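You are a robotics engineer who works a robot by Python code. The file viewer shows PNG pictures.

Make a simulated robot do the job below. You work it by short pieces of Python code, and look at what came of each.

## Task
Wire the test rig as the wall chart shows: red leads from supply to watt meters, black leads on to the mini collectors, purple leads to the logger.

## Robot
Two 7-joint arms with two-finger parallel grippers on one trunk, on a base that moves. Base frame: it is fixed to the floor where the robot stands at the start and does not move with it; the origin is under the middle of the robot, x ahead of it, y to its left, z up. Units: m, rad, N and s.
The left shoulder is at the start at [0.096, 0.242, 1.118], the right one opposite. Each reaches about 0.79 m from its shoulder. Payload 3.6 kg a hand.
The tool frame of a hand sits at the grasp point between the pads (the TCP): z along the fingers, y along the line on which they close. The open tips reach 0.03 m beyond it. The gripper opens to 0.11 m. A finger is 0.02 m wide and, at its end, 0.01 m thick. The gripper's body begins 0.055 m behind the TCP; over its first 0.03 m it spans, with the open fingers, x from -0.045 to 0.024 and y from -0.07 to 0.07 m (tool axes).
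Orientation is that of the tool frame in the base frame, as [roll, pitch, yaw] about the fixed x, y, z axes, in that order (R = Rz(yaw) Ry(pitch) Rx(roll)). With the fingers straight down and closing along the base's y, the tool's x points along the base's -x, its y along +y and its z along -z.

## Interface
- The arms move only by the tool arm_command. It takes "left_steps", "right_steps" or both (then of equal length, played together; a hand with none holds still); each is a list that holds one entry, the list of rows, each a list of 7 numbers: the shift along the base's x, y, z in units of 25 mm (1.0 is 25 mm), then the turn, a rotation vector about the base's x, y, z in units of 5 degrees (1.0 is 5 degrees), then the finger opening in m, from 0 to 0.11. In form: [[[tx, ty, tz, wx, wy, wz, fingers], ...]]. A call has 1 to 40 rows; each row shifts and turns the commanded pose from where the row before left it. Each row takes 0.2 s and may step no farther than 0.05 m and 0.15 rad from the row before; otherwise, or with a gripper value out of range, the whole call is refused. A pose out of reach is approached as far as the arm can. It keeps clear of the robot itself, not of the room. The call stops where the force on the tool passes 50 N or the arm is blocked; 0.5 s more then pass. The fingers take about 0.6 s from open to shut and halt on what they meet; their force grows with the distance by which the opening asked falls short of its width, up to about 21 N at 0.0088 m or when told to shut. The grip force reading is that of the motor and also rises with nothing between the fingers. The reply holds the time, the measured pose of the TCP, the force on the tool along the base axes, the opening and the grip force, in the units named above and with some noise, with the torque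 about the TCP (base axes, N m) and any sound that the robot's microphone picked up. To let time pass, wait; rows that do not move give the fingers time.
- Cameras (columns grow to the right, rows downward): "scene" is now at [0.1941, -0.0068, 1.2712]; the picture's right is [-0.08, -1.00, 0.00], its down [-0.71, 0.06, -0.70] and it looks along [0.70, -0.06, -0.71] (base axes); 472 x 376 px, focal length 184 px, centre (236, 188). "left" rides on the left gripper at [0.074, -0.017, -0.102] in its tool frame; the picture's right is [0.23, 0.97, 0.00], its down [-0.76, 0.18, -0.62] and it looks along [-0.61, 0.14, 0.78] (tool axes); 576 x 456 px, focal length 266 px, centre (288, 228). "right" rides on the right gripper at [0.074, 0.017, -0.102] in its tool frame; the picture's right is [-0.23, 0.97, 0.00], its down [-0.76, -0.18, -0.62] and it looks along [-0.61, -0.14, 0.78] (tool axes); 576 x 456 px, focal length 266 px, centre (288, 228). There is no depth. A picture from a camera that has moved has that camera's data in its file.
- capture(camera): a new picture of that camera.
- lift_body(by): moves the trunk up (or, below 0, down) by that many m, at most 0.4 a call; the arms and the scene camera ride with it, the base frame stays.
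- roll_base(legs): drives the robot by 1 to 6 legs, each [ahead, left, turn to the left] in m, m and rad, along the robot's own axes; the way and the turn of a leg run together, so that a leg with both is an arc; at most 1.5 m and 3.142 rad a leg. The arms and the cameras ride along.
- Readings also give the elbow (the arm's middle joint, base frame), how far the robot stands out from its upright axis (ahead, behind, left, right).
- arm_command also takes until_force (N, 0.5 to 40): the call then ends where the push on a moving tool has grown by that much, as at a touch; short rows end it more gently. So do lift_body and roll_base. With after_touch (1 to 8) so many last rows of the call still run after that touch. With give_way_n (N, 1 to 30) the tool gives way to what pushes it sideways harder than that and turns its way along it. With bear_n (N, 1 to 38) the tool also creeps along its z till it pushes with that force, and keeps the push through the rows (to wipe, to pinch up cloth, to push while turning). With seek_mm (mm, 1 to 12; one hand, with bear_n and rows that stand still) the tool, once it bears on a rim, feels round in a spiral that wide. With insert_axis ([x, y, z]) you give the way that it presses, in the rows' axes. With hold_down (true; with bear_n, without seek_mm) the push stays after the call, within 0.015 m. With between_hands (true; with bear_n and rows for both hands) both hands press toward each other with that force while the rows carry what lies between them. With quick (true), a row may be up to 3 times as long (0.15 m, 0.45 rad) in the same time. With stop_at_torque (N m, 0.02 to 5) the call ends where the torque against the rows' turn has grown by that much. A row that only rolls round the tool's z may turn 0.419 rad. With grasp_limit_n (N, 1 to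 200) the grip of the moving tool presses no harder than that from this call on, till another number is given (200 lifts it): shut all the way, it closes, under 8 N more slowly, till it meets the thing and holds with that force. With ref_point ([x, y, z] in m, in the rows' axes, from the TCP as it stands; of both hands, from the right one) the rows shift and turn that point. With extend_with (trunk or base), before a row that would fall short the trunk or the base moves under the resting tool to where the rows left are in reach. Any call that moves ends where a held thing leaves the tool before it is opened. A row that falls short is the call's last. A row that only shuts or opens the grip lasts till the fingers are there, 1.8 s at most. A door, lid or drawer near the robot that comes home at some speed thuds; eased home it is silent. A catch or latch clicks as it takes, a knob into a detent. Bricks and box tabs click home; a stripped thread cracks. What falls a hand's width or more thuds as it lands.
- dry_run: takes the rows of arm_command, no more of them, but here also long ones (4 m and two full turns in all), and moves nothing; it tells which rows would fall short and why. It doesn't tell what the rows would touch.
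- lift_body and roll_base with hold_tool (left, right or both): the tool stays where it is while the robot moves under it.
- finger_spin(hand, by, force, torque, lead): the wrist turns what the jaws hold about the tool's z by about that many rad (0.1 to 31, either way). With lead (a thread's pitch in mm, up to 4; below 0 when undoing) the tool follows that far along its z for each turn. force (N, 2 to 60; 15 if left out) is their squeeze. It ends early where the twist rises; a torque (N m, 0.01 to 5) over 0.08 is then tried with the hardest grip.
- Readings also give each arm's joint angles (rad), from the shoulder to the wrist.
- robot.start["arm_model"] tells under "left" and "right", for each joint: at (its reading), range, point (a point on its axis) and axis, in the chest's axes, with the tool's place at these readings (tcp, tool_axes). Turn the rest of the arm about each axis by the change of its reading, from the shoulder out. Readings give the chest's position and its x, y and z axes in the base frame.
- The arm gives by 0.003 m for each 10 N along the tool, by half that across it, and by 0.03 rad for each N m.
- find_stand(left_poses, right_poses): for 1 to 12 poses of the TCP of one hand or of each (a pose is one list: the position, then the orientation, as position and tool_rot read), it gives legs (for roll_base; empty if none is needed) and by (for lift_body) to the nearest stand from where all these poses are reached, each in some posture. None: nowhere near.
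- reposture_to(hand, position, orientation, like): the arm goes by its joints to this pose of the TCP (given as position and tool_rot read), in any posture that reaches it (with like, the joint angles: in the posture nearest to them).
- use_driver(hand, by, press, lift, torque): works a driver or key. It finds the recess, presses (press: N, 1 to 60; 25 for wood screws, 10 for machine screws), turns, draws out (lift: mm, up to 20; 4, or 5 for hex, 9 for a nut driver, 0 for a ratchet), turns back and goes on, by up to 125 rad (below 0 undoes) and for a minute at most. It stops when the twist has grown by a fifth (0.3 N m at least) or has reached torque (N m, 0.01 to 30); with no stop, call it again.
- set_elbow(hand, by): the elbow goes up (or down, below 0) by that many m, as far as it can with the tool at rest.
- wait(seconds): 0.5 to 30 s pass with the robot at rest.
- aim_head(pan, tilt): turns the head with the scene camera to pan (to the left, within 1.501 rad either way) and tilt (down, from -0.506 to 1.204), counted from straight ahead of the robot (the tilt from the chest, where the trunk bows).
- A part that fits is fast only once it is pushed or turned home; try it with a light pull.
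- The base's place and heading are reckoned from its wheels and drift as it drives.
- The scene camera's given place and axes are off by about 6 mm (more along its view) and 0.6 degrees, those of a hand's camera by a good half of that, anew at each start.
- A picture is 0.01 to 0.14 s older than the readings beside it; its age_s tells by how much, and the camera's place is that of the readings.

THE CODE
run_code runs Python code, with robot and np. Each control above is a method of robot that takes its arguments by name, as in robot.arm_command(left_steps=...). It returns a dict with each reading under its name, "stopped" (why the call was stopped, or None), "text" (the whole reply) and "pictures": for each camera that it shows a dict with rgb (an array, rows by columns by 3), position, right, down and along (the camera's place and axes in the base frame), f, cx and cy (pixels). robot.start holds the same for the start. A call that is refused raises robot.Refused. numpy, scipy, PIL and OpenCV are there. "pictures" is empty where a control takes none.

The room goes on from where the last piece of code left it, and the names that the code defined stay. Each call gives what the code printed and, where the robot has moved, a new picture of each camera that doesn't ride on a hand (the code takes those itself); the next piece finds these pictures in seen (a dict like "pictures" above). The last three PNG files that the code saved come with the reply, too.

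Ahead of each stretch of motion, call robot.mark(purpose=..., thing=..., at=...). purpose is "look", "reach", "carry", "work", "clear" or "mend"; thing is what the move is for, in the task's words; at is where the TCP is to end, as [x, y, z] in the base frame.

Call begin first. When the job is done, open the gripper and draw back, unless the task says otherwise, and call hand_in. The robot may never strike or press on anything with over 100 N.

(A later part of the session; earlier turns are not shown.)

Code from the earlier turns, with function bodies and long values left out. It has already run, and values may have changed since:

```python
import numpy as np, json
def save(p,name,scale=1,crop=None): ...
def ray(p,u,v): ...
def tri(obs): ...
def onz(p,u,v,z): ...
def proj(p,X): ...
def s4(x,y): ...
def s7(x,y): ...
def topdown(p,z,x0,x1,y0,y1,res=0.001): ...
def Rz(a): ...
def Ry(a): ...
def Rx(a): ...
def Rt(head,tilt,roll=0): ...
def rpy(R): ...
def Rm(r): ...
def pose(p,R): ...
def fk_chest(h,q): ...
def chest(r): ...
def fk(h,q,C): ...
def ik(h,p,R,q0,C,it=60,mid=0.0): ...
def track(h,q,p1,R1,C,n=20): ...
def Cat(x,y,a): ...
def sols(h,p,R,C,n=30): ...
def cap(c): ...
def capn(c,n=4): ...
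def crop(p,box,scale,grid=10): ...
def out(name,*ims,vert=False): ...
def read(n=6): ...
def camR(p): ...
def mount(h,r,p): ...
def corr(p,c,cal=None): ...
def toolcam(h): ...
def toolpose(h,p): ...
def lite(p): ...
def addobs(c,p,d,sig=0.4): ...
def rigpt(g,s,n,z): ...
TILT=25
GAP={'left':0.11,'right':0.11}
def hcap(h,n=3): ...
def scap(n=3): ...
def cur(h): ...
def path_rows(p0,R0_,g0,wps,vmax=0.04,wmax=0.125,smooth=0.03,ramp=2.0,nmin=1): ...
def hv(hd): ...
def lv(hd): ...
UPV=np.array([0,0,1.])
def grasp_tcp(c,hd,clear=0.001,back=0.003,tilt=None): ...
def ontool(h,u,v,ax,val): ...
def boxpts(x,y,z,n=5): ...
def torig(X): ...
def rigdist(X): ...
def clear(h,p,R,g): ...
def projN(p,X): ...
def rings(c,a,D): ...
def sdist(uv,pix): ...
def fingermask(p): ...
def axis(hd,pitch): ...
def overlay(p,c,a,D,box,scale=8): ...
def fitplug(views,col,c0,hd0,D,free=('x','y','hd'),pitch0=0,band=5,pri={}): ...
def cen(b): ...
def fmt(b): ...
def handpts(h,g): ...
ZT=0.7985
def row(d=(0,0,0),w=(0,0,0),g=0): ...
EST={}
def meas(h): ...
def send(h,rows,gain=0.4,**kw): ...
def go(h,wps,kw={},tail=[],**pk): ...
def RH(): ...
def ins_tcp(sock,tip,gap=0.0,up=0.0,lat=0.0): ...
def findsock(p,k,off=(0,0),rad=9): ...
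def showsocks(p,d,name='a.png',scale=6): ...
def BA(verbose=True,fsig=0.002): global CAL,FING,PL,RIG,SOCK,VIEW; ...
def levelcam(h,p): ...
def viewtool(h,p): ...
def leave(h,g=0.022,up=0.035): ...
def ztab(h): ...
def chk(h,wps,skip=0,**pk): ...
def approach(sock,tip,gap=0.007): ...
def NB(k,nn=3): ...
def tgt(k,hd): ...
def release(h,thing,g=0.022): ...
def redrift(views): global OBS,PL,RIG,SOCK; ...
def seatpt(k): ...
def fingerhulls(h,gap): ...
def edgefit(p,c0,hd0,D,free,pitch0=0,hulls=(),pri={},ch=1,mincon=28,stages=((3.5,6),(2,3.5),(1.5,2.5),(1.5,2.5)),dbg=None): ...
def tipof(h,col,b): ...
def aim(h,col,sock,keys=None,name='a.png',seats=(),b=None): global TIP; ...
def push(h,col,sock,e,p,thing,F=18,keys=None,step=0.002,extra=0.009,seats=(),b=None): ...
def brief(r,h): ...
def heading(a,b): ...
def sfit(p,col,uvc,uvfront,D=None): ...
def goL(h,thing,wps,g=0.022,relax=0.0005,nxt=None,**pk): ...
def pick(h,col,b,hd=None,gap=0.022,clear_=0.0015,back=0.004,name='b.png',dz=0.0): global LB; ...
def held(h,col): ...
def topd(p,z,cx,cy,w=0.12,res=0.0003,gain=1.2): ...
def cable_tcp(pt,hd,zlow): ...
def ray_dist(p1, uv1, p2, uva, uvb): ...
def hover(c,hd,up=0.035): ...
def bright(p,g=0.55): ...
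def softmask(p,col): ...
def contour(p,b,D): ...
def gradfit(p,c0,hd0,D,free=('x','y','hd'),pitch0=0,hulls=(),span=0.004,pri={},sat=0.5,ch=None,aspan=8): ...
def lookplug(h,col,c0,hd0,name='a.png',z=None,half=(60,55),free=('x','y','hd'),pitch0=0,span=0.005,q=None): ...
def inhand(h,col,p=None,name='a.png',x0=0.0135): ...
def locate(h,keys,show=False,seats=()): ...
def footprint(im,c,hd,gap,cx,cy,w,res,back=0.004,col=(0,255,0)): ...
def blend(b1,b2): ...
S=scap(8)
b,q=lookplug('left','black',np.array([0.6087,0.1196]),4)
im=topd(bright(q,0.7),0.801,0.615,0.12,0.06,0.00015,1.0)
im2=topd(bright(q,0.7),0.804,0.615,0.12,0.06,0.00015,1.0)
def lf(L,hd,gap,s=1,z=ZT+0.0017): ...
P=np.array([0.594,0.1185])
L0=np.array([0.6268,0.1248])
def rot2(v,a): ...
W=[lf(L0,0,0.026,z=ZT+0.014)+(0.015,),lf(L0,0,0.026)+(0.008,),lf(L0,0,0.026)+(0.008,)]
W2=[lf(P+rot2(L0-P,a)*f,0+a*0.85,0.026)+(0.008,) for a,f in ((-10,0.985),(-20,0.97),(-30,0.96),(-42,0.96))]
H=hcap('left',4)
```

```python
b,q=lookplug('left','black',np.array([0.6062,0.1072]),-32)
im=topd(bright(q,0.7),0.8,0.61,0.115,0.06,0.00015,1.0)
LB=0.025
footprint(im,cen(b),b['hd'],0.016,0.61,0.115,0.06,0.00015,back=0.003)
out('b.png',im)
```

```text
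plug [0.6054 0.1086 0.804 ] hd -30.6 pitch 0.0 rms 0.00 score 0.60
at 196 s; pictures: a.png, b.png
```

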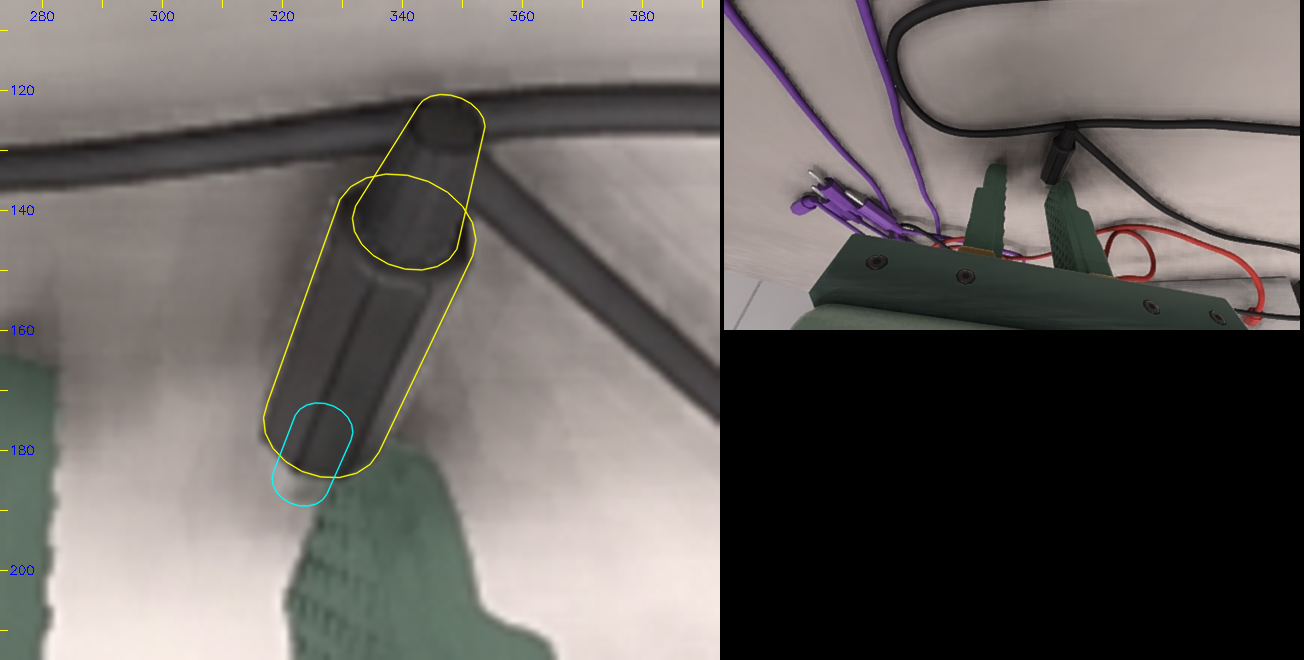

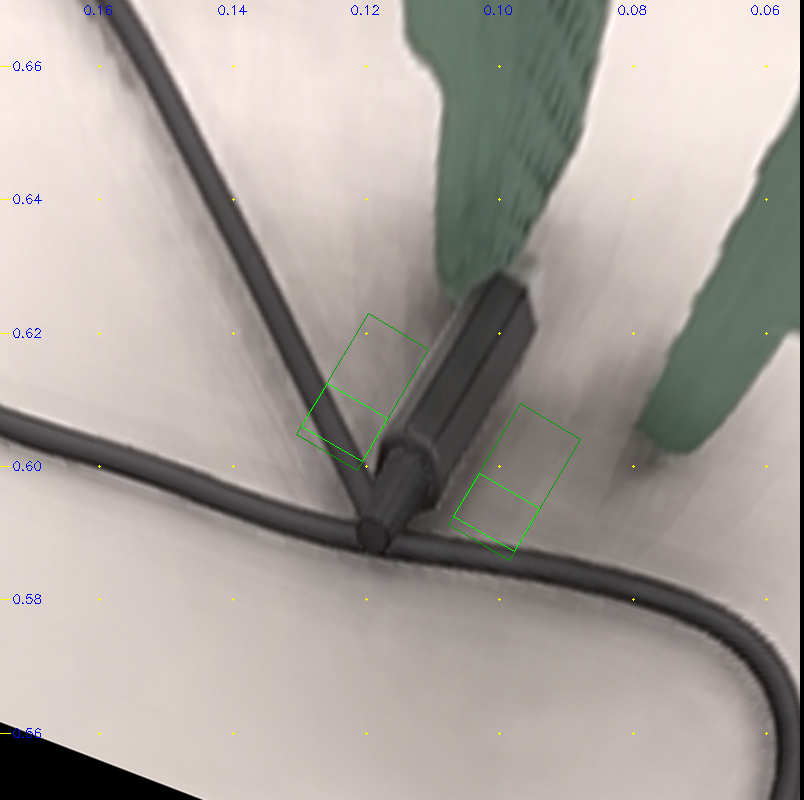

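```python
J=cen(b)-hv(b['hd'])*0.023
Lnow=EST['left'][0]+EST['left'][1]@np.array([0.01,0.013,0.03]);print('L along',(Lnow-J)@hv(b['hd']),'lat',(Lnow-J)@lv(b['hd']))
a0=(Lnow-J)@hv(b['hd'])
hd=-38
W=[lf(J+hv(b['hd'])*(a0+0.0005)+lv(b['hd'])*0.0075,-34,0.024)+(0.006,),lf(J+hv(b['hd'])*(a0-0.006)+lv(b['hd'])*0.0072,-35,0.022)+(0.006,),
   lf(J+hv(hd)*0.024+lv(hd)*0.0062,hd,0.019)+(0.008,),lf(J+hv(hd)*0.0145+lv(hd)*0.0062,hd,0.016)+(0.008,)]
robot.mark(purpose="reach",thing="black lead plug",at=W[-1][0].tolist())
r=go('left',W)
b,q=lookplug('left','black',J+hv(hd)*0.023,hd)
p0,R0_=EST['left'];gs=grasp_tcp(cen(b),b['hd'],clear=0.0015,back=0.0035)
print('TCP - ideal: along %.4f lat %.4f z %.4f'%((p0-gs)@hv(hd),(p0-gs)@lv(hd),(p0-gs)[2]))
```

```text
L along 0.040475057187380446 lat 0.002463760971842853
t=197.2 stop=None pos=[0.5938, 0.1125, 0.832] F=[1.0, -0.7, 1.4] M=[-0.04, -0.03, -0.01] gap=0.0161 grip=0.1 q=[1.23, 1.86, -1.55, 2.12, 1.93, -0.77, -0.44] el=[0.28, 0.19, 1.15] 
  track err mm [ 1.   0.4 -0.3] deg [-0.31 -0.24  0.27]
  plug [0.6037 0.1068 0.804 ] hd -35.6 pitch 0.0 rms 0.00 score 0.72
TCP - ideal: along 0.0012 lat -0.0013 z 0.0001
at 197 s; pictures: scene, a.png
```

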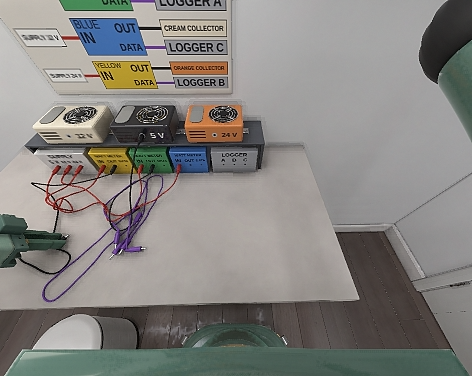

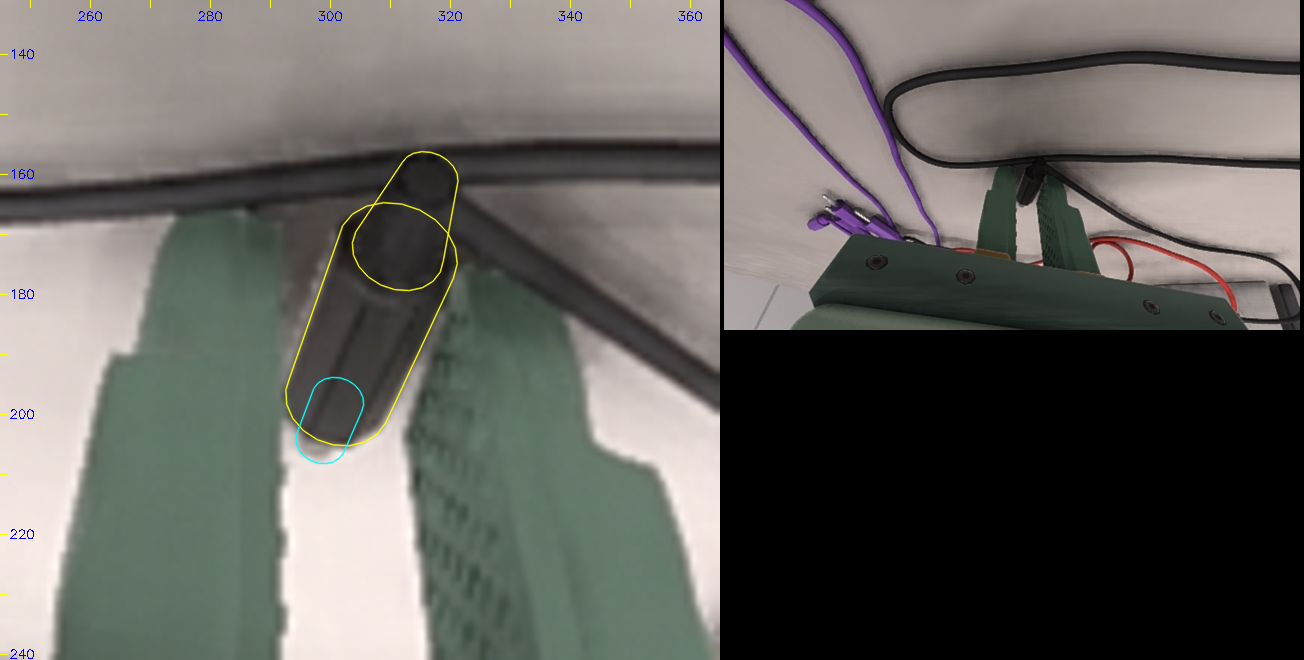

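```python
r=send('left',[row(-hv(hd)*0.001+lv(hd)*0.0008,g=0.013),row(g=0),row(g=0)])
bi=inhand('left','black',name='b.png');print(held('left','black'))
S=scap(6)
out('a.png',crop(S,(0,140,260,310),5))
```

```text
t=197.9 stop=None pos=[0.5932, 0.1145, 0.8322] F=[-1.7, -0.4, 1.5] M=[-0.02, 0.03, 0.0] gap=0.0101 grip=21.3 q=[1.22, 1.86, -1.55, 2.12, 1.93, -0.78, -0.44] el=[0.28, 0.19, 1.15] 
  track err mm [-0.1  0.7  0.4] deg [0.14 0.05 0.12]
  in hand x 0.0111 z -0.0264 pitch 0.6 score 0.50
True
at 198 s; pictures: scene, b.png, a.png
```

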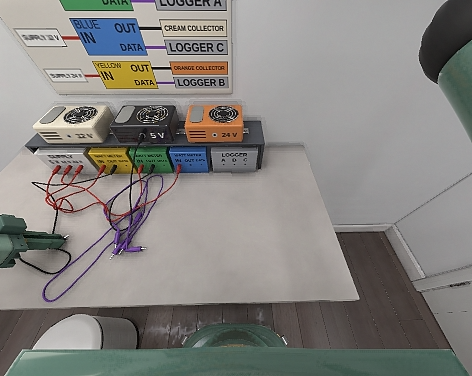

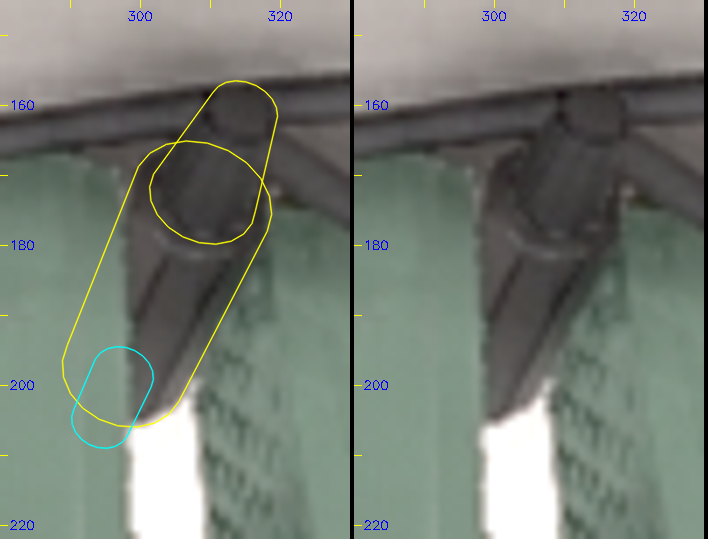

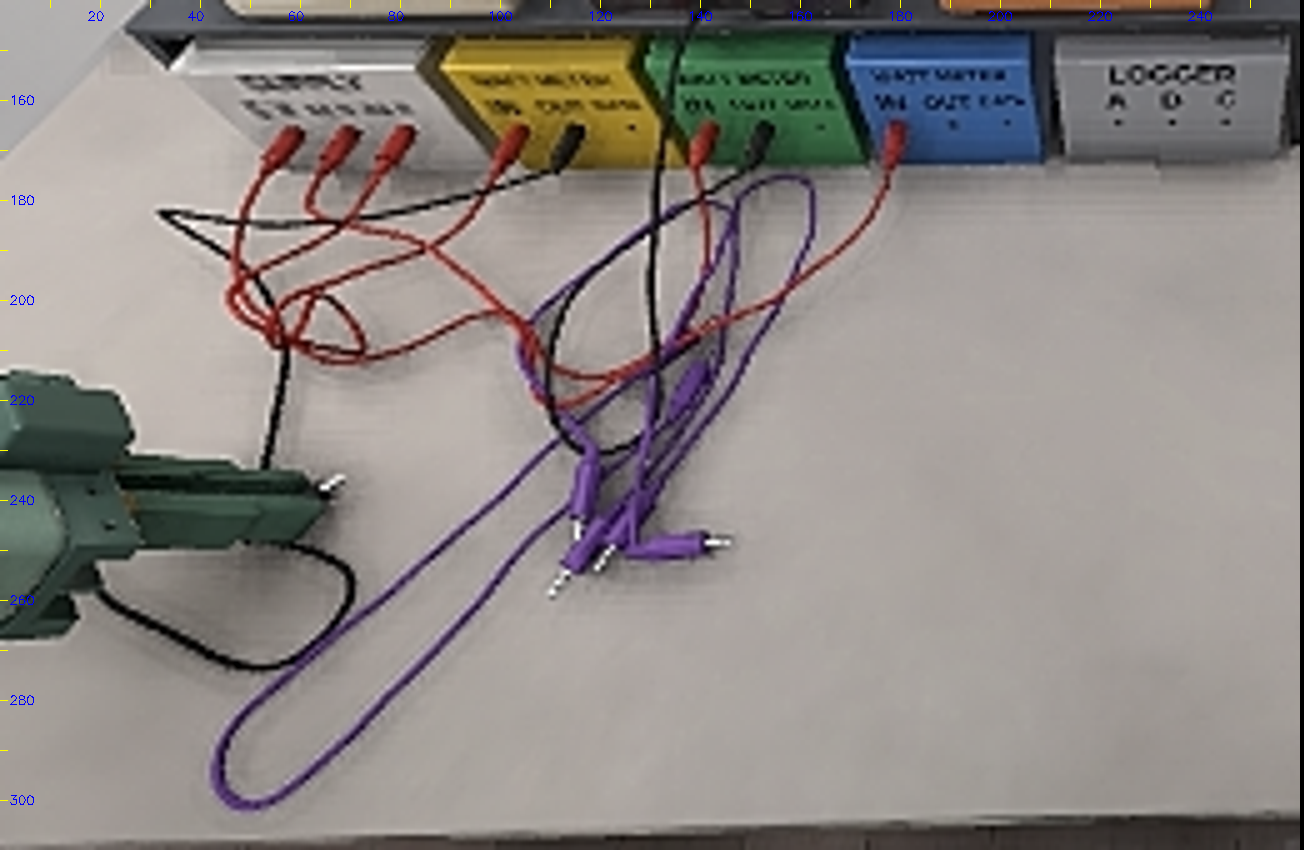

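```python
TIP=tipof('left','black',bi);print(TIP)
A=approach('orange',TIP);print(np.round(A[0][0],4),np.round(A[1][0],4))
p0=EST['left'][0]
W1=[(p0+np.array([0.003,-0.003,0.035]),Rt(-36,TILT),0,0.025),(np.array([0.66,0.04,0.91]),Rt(-20,TILT),0,0.035),(np.array([0.725,-0.08,0.95]),Rt(-8,TILT),0,0.035)]
W2=[(np.array([0.775,-0.2,0.985]),Rt(RH()-2,TILT),0,0.035)]+A
print(chk('left',W1+W2))
```

```text
[ 0.0341  0.0004 -0.0264]
[ 0.8204 -0.2615  0.9868] [ 0.8483 -0.2587  0.9618]
rows 20 | body-rig [200, 199, 195, 187, 178, 164, 153, 144, 136, 129, 125, 123, 122, 119, 111, 101, 90, 77, 68, 65] | finger-rig [212, 209, 200, 183, 165, 150, 138, 126, 117, 109, 104, 100, 93, 82, 68, 52, 39, 28, 21, 18] | table [0.0734 0.0044] | every row is in reach
True
at 198 s; pictures: scene
```

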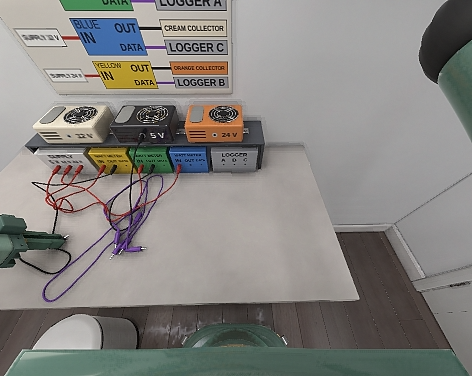

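```python
robot.mark(purpose="carry",thing="black lead plug to orange collector",at=A[1][0].tolist())
W1b=W1+[(np.array([0.76,-0.165,0.975]),Rt(0,TILT),0,0.035)]
r=go('left',W1b)
S=scap(5);H=hcap('left',3)
out('a.png',crop(S,(0,100,280,310),5))
out('b.png',crop(bright(H,0.7),(0,0,576,330),2))
```

```text
t=201.3 stop=None pos=[0.7595, -0.1632, 0.9766] F=[0.1, 0.3, -0.1] M=[0.0, -0.04, 0.02] gap=0.0101 grip=20.8 q=[1.68, 0.78, -1.35, 2.19, 1.83, -1.98, 1.93] el=[0.58, 0.1, 1.1] 
  track err mm [-0.7  1.9  1.8] deg [0.07 0.25 0.03]
at 201 s; pictures: scene, a.png, b.png
```

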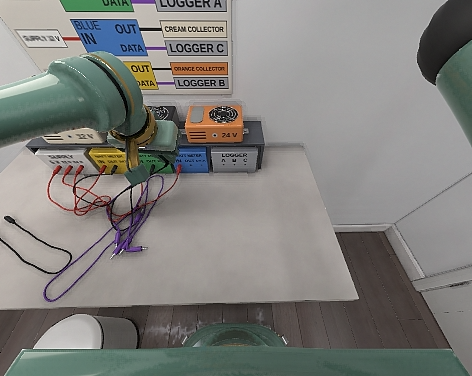

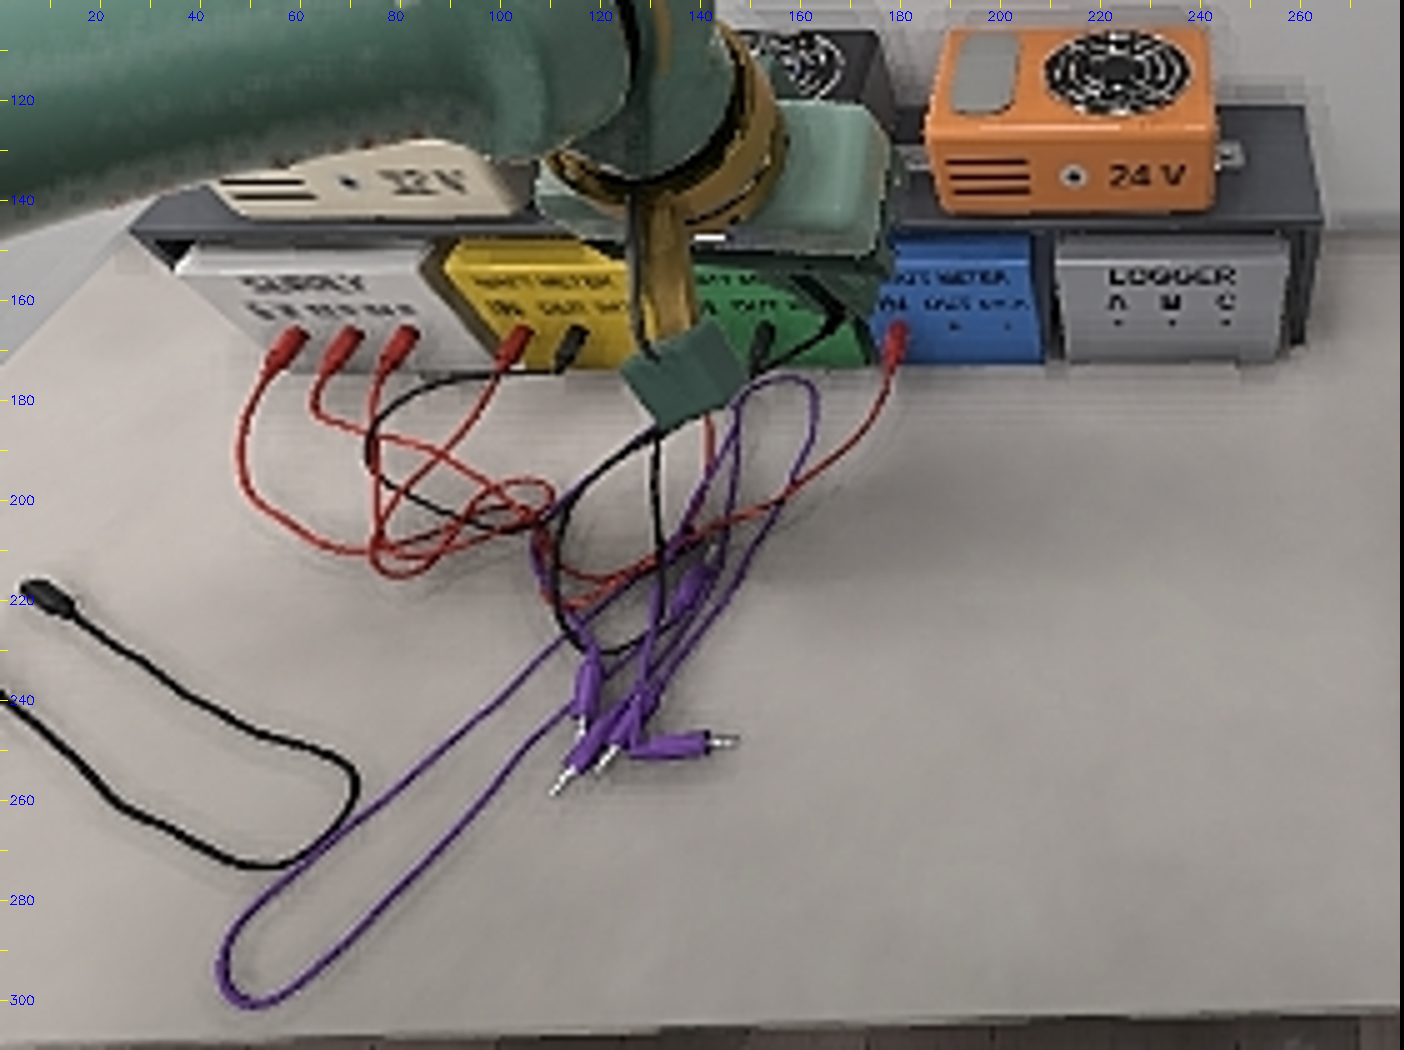

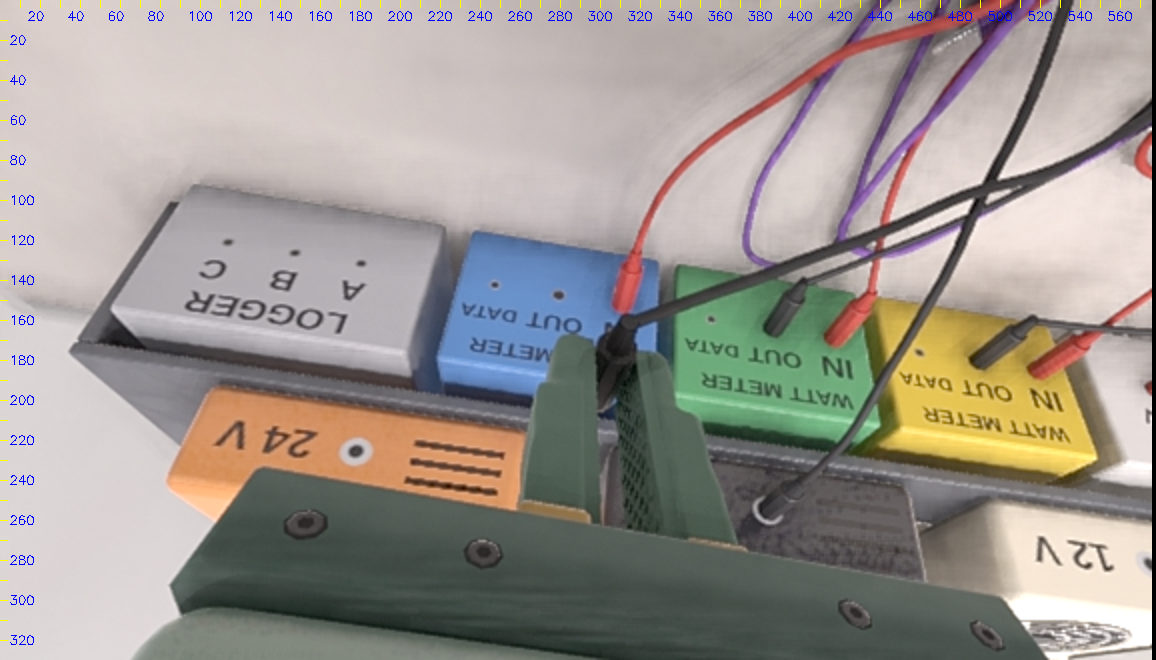

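```python
print(chk('left',A))
r=go('left',A)
K=['lA','lB','lC','bO','bD','gD'];SE=['bI','black']
e,p=aim('left','black','orange',keys=K,seats=SE,b=bi)
S=scap(4);out('b.png',crop(S,(0,100,280,310),4))
```

```text
rows 8 | body-rig [121, 114, 107, 100, 91, 77, 68, 65] | finger-rig [92, 81, 67, 52, 40, 29, 21, 18] | table [0.2011 0.1319] | every row is in reach
True
t=203.8 stop=None pos=[0.8474, -0.2604, 0.9599] F=[-0.1, -0.2, 0.9] M=[0.0, 0.0, 0.01] gap=0.0101 grip=20.9 q=[1.68, 0.36, -1.4, 1.7, 1.7, -1.96, 1.95] el=[0.65, -0.0, 1.09] 
  track err mm [-0.5 -1.2 -2.3] deg [ 0.12  0.04 -0.19]
  located by ['lA', 'lB', 'lC', 'bO', 'bD', 'gD', 'bI', 'black'] shift mm [ 0.3 -0.5 -0.5] mrad [-0.2 -0.4 -0.8] res px [ 0.1 -0.1  0.2  0.  -0.1 -0.1 -0.   0.1 -0.1  0.1 -0.3 -0.1  0.2  0.4
  0.6 -0.1]
  in hand x 0.0109 z -0.0268 pitch -0.9 score 0.70
  tip - socket (s,n,z) mm [-1.41 -6.87 -3.19] pitch 0.6 yaw -0.2
at 204 s; pictures: scene, a.png, b.png
```

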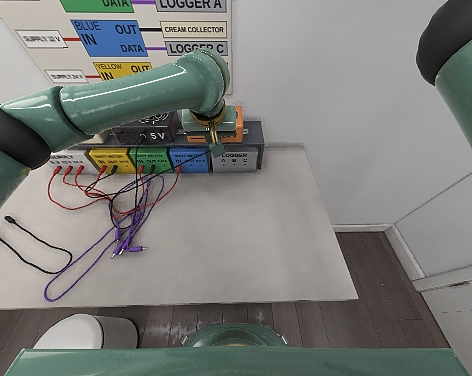

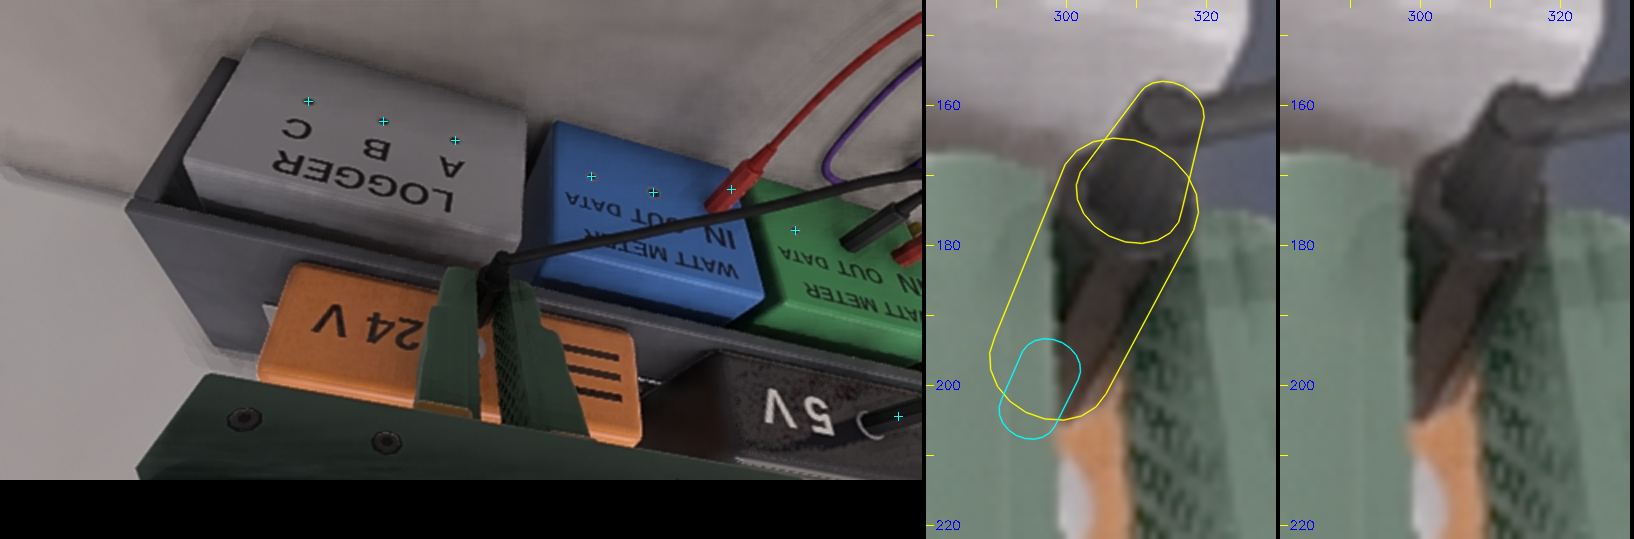

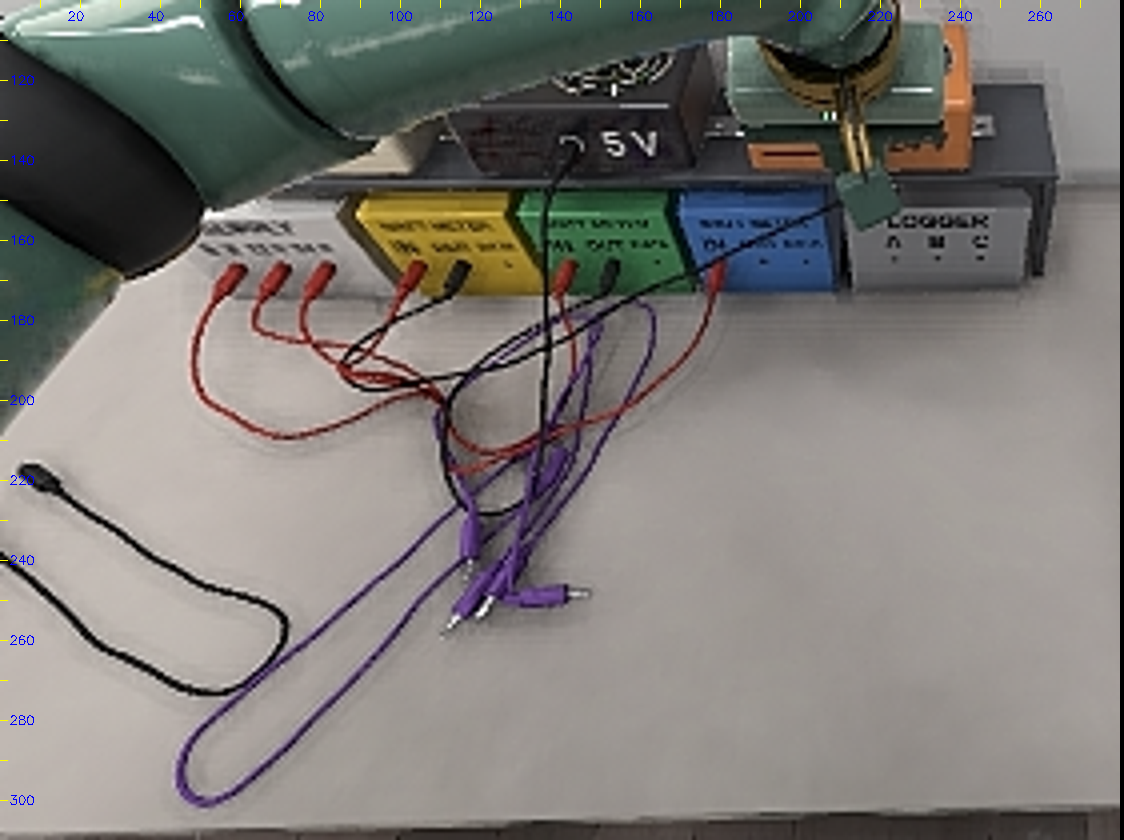

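```python
e,p=aim('left','black','orange',keys=K,seats=SE,b=bi)
r,e2,p=push('left','black','orange',e,p,"black lead plug into orange collector",keys=K,seats=SE,F=16,extra=0.012,b=bi)
print(r['text'][:600])
```

```text
located by ['lA', 'lB', 'lC', 'bO', 'bD', 'gD', 'bI', 'black'] shift mm [ 0.3 -0.5 -0.5] mrad [-0.2 -0.4 -0.8] res px [ 0.1 -0.1  0.2  0.  -0.1 -0.1 -0.   0.1 -0.1  0.1 -0.3 -0.1  0.2  0.4
  0.6 -0.1]
  in hand x 0.0109 z -0.0268 pitch -0.9 score 0.70
  tip - socket (s,n,z) mm [-1.41 -6.87 -3.19] pitch 0.6 yaw -0.2
t=207.0 stop=stopped in row 14 (left hand): the force on the tool changed by as much as was asked; the commanded pose now l pos=[0.8664, -0.2566, 0.9641] F=[-5.8, 1.9, -0.3] M=[0.05, 0.11, 0.05] gap=0.0101 grip=21.3 q=[1.68, 0.34, -1.38, 1.62, 1.71, -1.95, 1.87] el=[0.65, -0.01, 1.1] ['heard: snap']
  located by ['lA', 'lB', 'lC', 'bO', 'bD', 'gD', 'bI'] shift mm [ 0.5 -0.4 -0.3] mrad [-0.6 -0.1 -0.5] res px [ 0.1 -0.1  0.   0.1 -0.1 -0.   0.  -0.1  0.1  0.  -0.2 -0.1  0.3  0.3]
  in hand x 0.0109 z -0.0270 pitch -1.5 score 0.58
  tip - socket (s,n,z) mm [-0.13  9.83  0.83] pitch -0.1 yaw -0.3
clock: 207.0
left_position: [0.8664, -0.2566, 0.9641]
left_tool_rot: [3.137, 0.424, -3.049]
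left_wrist_force: [-5.8, 1.9, -0.3]
left_moment: [0.05, 0.11, 0.05]
left_finger_gap: 0.0101
left_finger_force: 21.3
left_joint angles: [1.677, 0.342, -1.382, 1.616, 1.709, -1.95, 1.871]
left_elbow: [0.6505, -0.0146, 1.0951]
right_position: [0.6609, -0.8315, 1.1004]
right_tool_rot: [-3.139, 0.0, -3.062]
right_wrist_force: [0.5, 0.1, 0.7]
right_moment: [0.0, 0.0, -0.03]
right_finger_gap: 0.1099
right_finger_force: 0.1
right_joint angles: [2.07, -0.152, 1.271, 1.909, 0.38, 2.234, 0.499]
right_elbow: [0.691
at 207 s; pictures: scene, a.png
```

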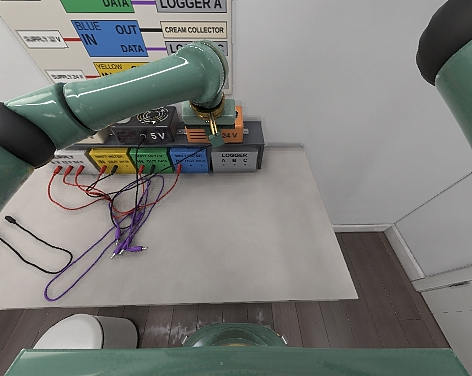

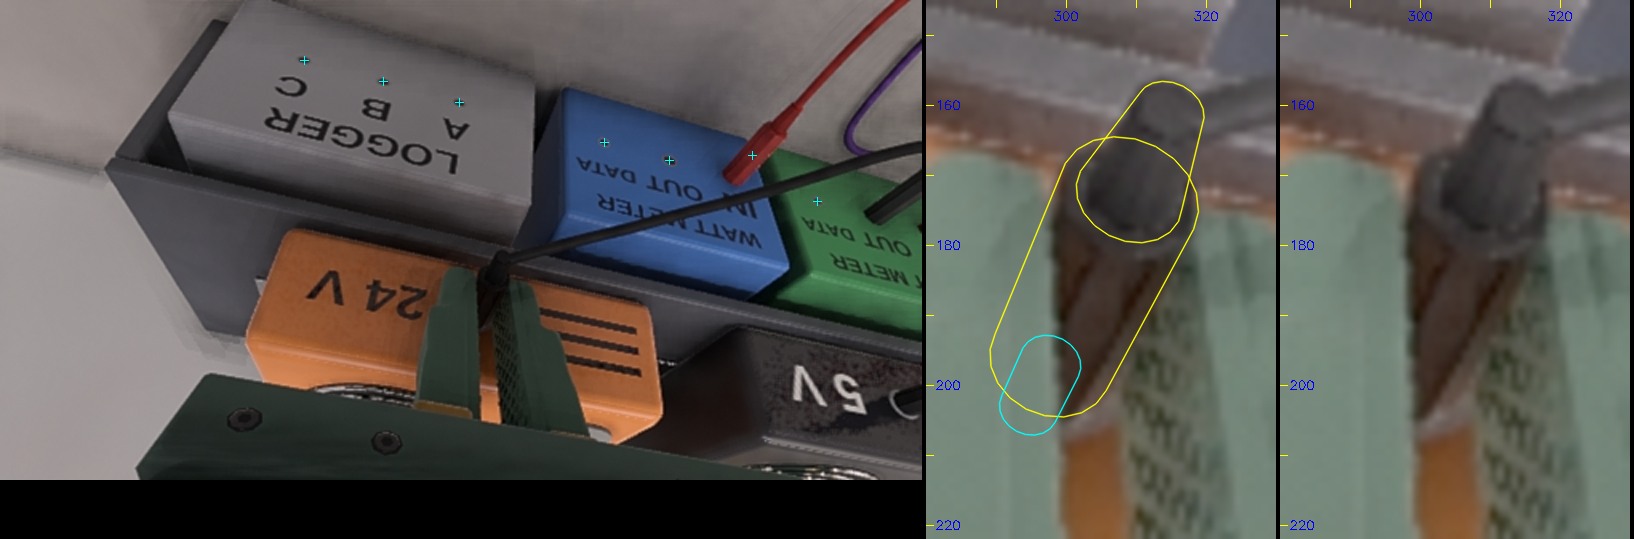

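```python
S=scap(6)
out('a.png',crop(S,(0,200,80,290),10))
b=sfit(S,'black',(10,219),(4,216))
c=cen(b);hd=b['hd']
GAP['left']=0.02
W=[leave('left',0.02),(np.array([0.78,-0.17,1.01]),Rt(RH(),TILT),0.024),(np.array([0.70,0.08,0.97]),Rt(35,TILT),0.024),(hover(c,hd)+UPV*0.03-lv(0)*0.02,Rt(hd-3,TILT),0.024),(hover(c,hd),Rt(hd,TILT),0.024,0.025)]
print(chk('left',W,skip=2))
```

```text
scene fit [0.65   0.2835 0.804 ] hd 67.9 (73.0) rms 0.15 rig [ 0.359 -0.165]
rows 20 | body-rig [64, 81, 100, 114, 126, 134, 134, 134, 134, 135, 136, 138, 138, 136, 136, 138, 142, 136, 130, 128] | finger-rig [3, 11, 26, 46, 66, 80, 87, 93, 99, 106, 113, 118, 120, 122, 127, 133, 141, 145, 145, 145] | table [0.1051 0.036 ] | every row is in reach
True
at 207 s; pictures: scene, a.png
```

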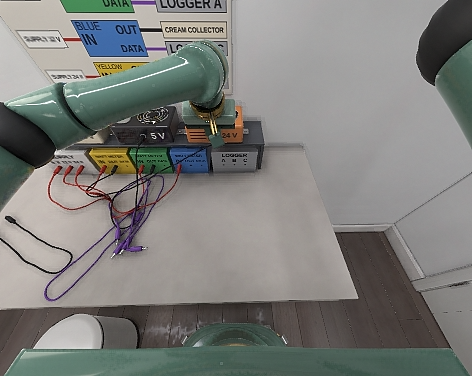

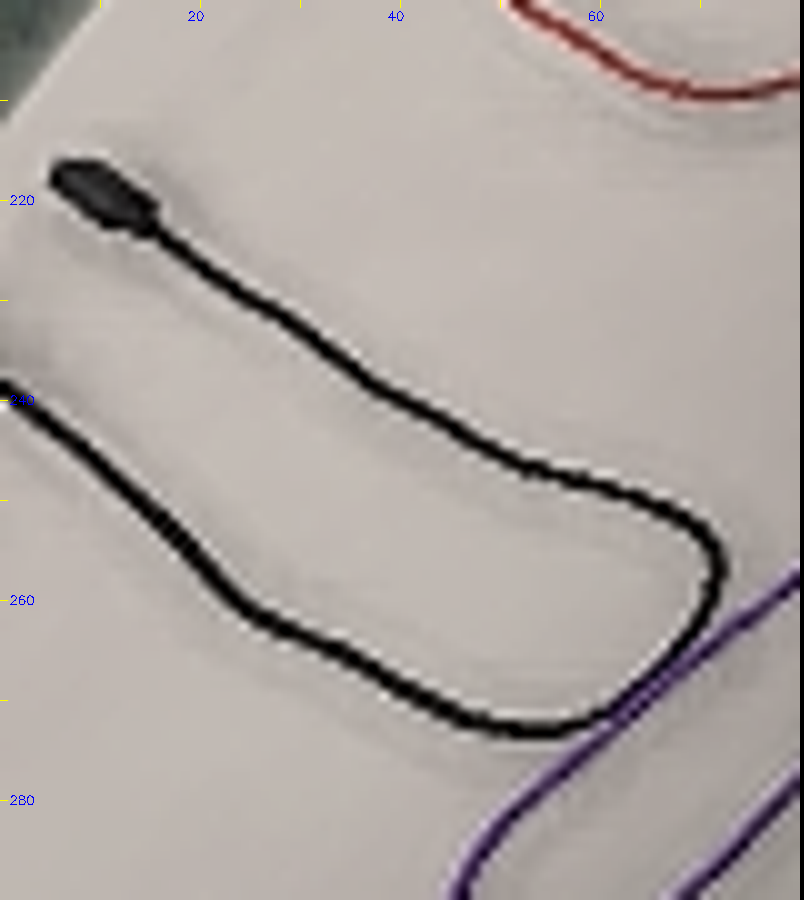

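```python
GAP['left']=0.0
r=goL('left',"black lead plug in orange collector",W,g=0.02,nxt=("black lead plug",grasp_tcp(c,hd)))
b,q=lookplug('left','black',c,hd)
S=scap(4);out('b.png',crop(S,(0,100,280,310),4))
```

```text
t=208.6 stop=None pos=[0.8668, -0.2566, 0.9644] F=[-0.1, -0.5, 0.4] M=[0.01, 0.01, 0.01] gap=0.0200 grip=0.1 q=[1.68, 0.34, -1.38, 1.62, 1.7, -1.95, 1.88] el=[0.65, -0.01, 1.1] 
  track err mm [ 1.5 -0.5  0.4] deg [ 0.   -0.47  0.09]
t=213.0 stop=None pos=[0.6428, 0.2661, 0.8668] F=[0.0, 0.4, 0.0] M=[-0.05, -0.01, 0.0] gap=0.0238 grip=0.0 q=[1.38, 1.66, -1.47, 1.86, 1.45, -1.41, 1.88] el=[0.33, 0.2, 1.12] 
  track err mm [0.4 0.7 0.9] deg [ 0.4  -0.65 -0.12]
  plug [0.6494 0.283  0.804 ] hd 67.0 pitch 0.0 rms 0.00 score 0.86
at 213 s; pictures: scene, a.png, b.png
```

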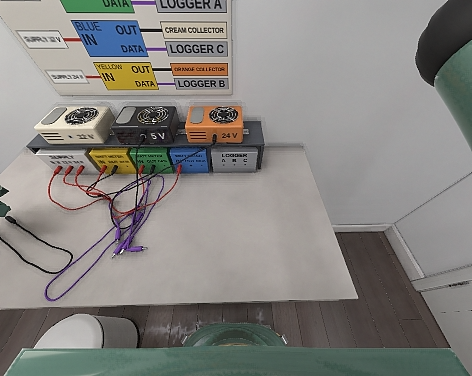

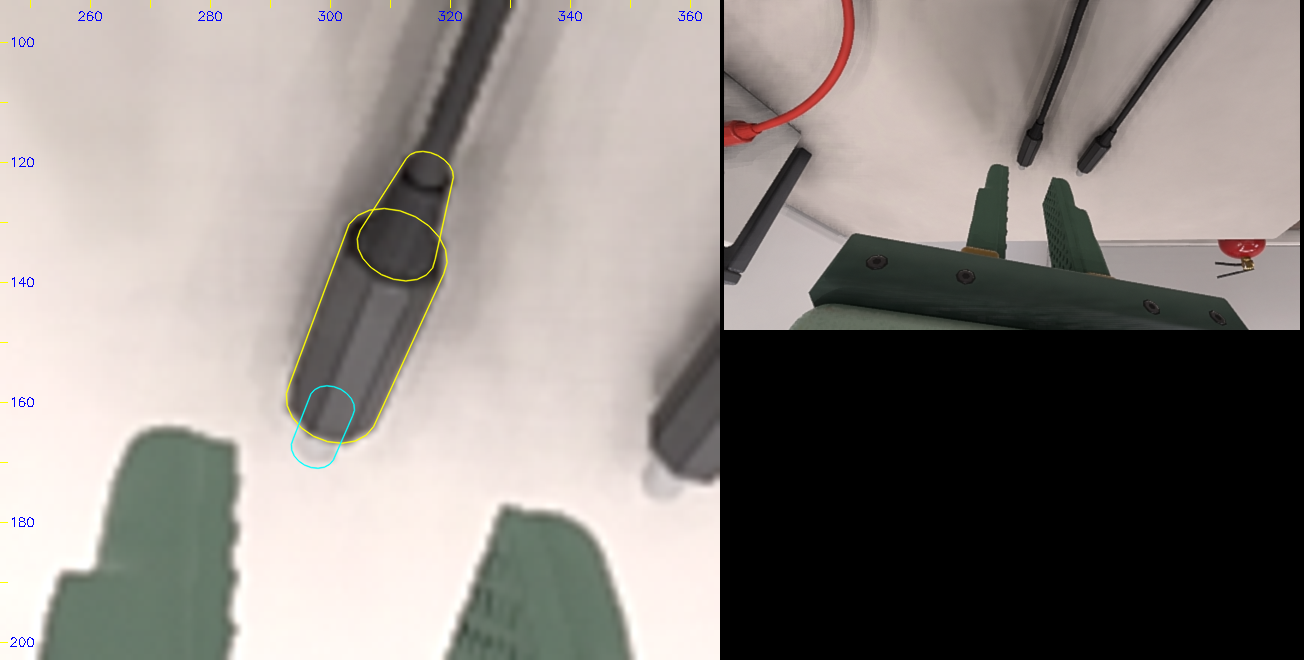

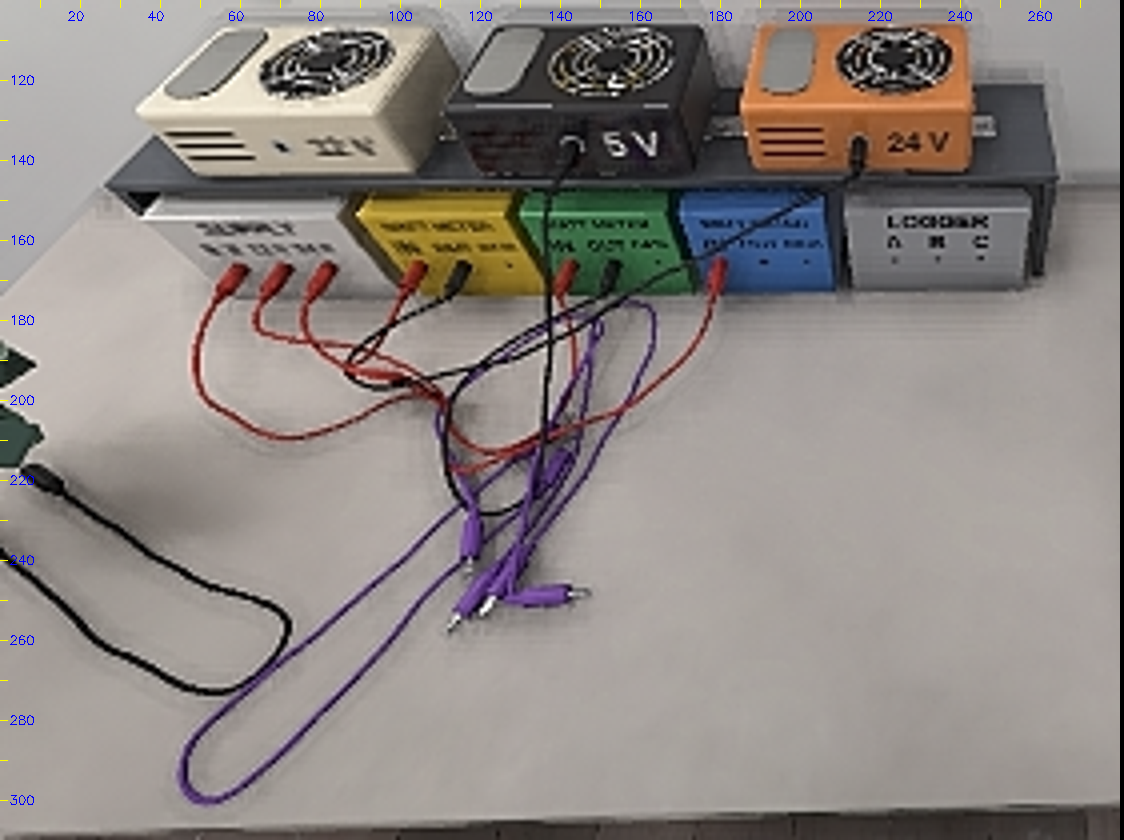

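```python
c2=onz(q,371,153,0.804);bK1b,_=lookplug('left','black',c2,heading(c2,onz(q,357,174,0.804)),q=q,name='c.png')
print('side distance',(cen(bK1b)-cen(b))@lv(b['hd']))
bi=pick('left','black',b,gap=0.02)
if held('left','black'):
    TIP=tipof('left','black',bi);A=approach('cream',TIP);p0=EST['left'][0]
    W=[(p0+np.array([0.0,-0.005,0.04]),Rt(63,TILT),0,0.025),(np.array([0.71,0.2,0.96]),Rt(28,TILT),0,0.035)]+A
    if chk('left',W):
        robot.mark(purpose="carry",thing="black lead plug to cream collector",at=A[1][0].tolist())
        r=go('left',W)
        K=['yD'];SE=['s5','s12','s24','yI','yO','gI','black']
        e,p=aim('left','black','cream',keys=K,seats=SE,b=bi)
```

```text
plug [0.6084 0.2918 0.804 ] hd 66.4 pitch 0.0 rms 0.00 score 0.86
side distance 0.041260514349116505
t=215.1 stop=None pos=[0.6442, 0.271, 0.8317] F=[-0.4, -0.4, 1.1] M=[-0.02, 0.05, -0.03] gap=0.0102 grip=20.9 q=[1.32, 1.61, -1.51, 1.8, 1.38, -1.3, 1.87] el=[0.35, 0.2, 1.12] 
  track err mm [0.1 0.2 0.1] deg [ 0.33 -0.06  0.39]
  in hand x 0.0142 z -0.0268 pitch -1.2 score 0.67
rows 15 | body-rig [122, 125, 129, 131, 127, 122, 118, 115, 110, 105, 100, 92, 79, 70, 67] | finger-rig [150, 149, 144, 133, 121, 110, 103, 96, 88, 70, 55, 42, 31, 24, 21] | table [0.0731 0.0042] | every row is in reach
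t=218.4 stop=None pos=[0.8045, 0.1399, 0.9644] F=[0.3, 0.0, 0.3] M=[0.02, 0.01, 0.0] gap=0.0102 grip=21.1 q=[1.56, 1.3, -1.26, 1.68, 1.78, -1.5, 0.85] el=[0.44, 0.19, 1.11] 
  track err mm [-0.2  0.8  0.7] deg [-0.02 -0.19  0.19]
  located by ['yD', 's5', 's12', 's24', 'yI', 'yO'] shift mm [-0.5  0.3  0.2] mrad [-0.1  0.   0.1] res px [-0.1  0.  -0.2 -0.1  0.1 -0.   0.4 -0.  -0.1 -0.   0.2  0.1]
  in hand x 0.0153 z -0.0271 pitch 0.8 score 0.76
  tip - socket (s,n,z) mm [ 1.62 -7.11  0.36] pitch -1.1 yaw 0.2
at 218 s; pictures: scene, c.png, b.png, a.png
```

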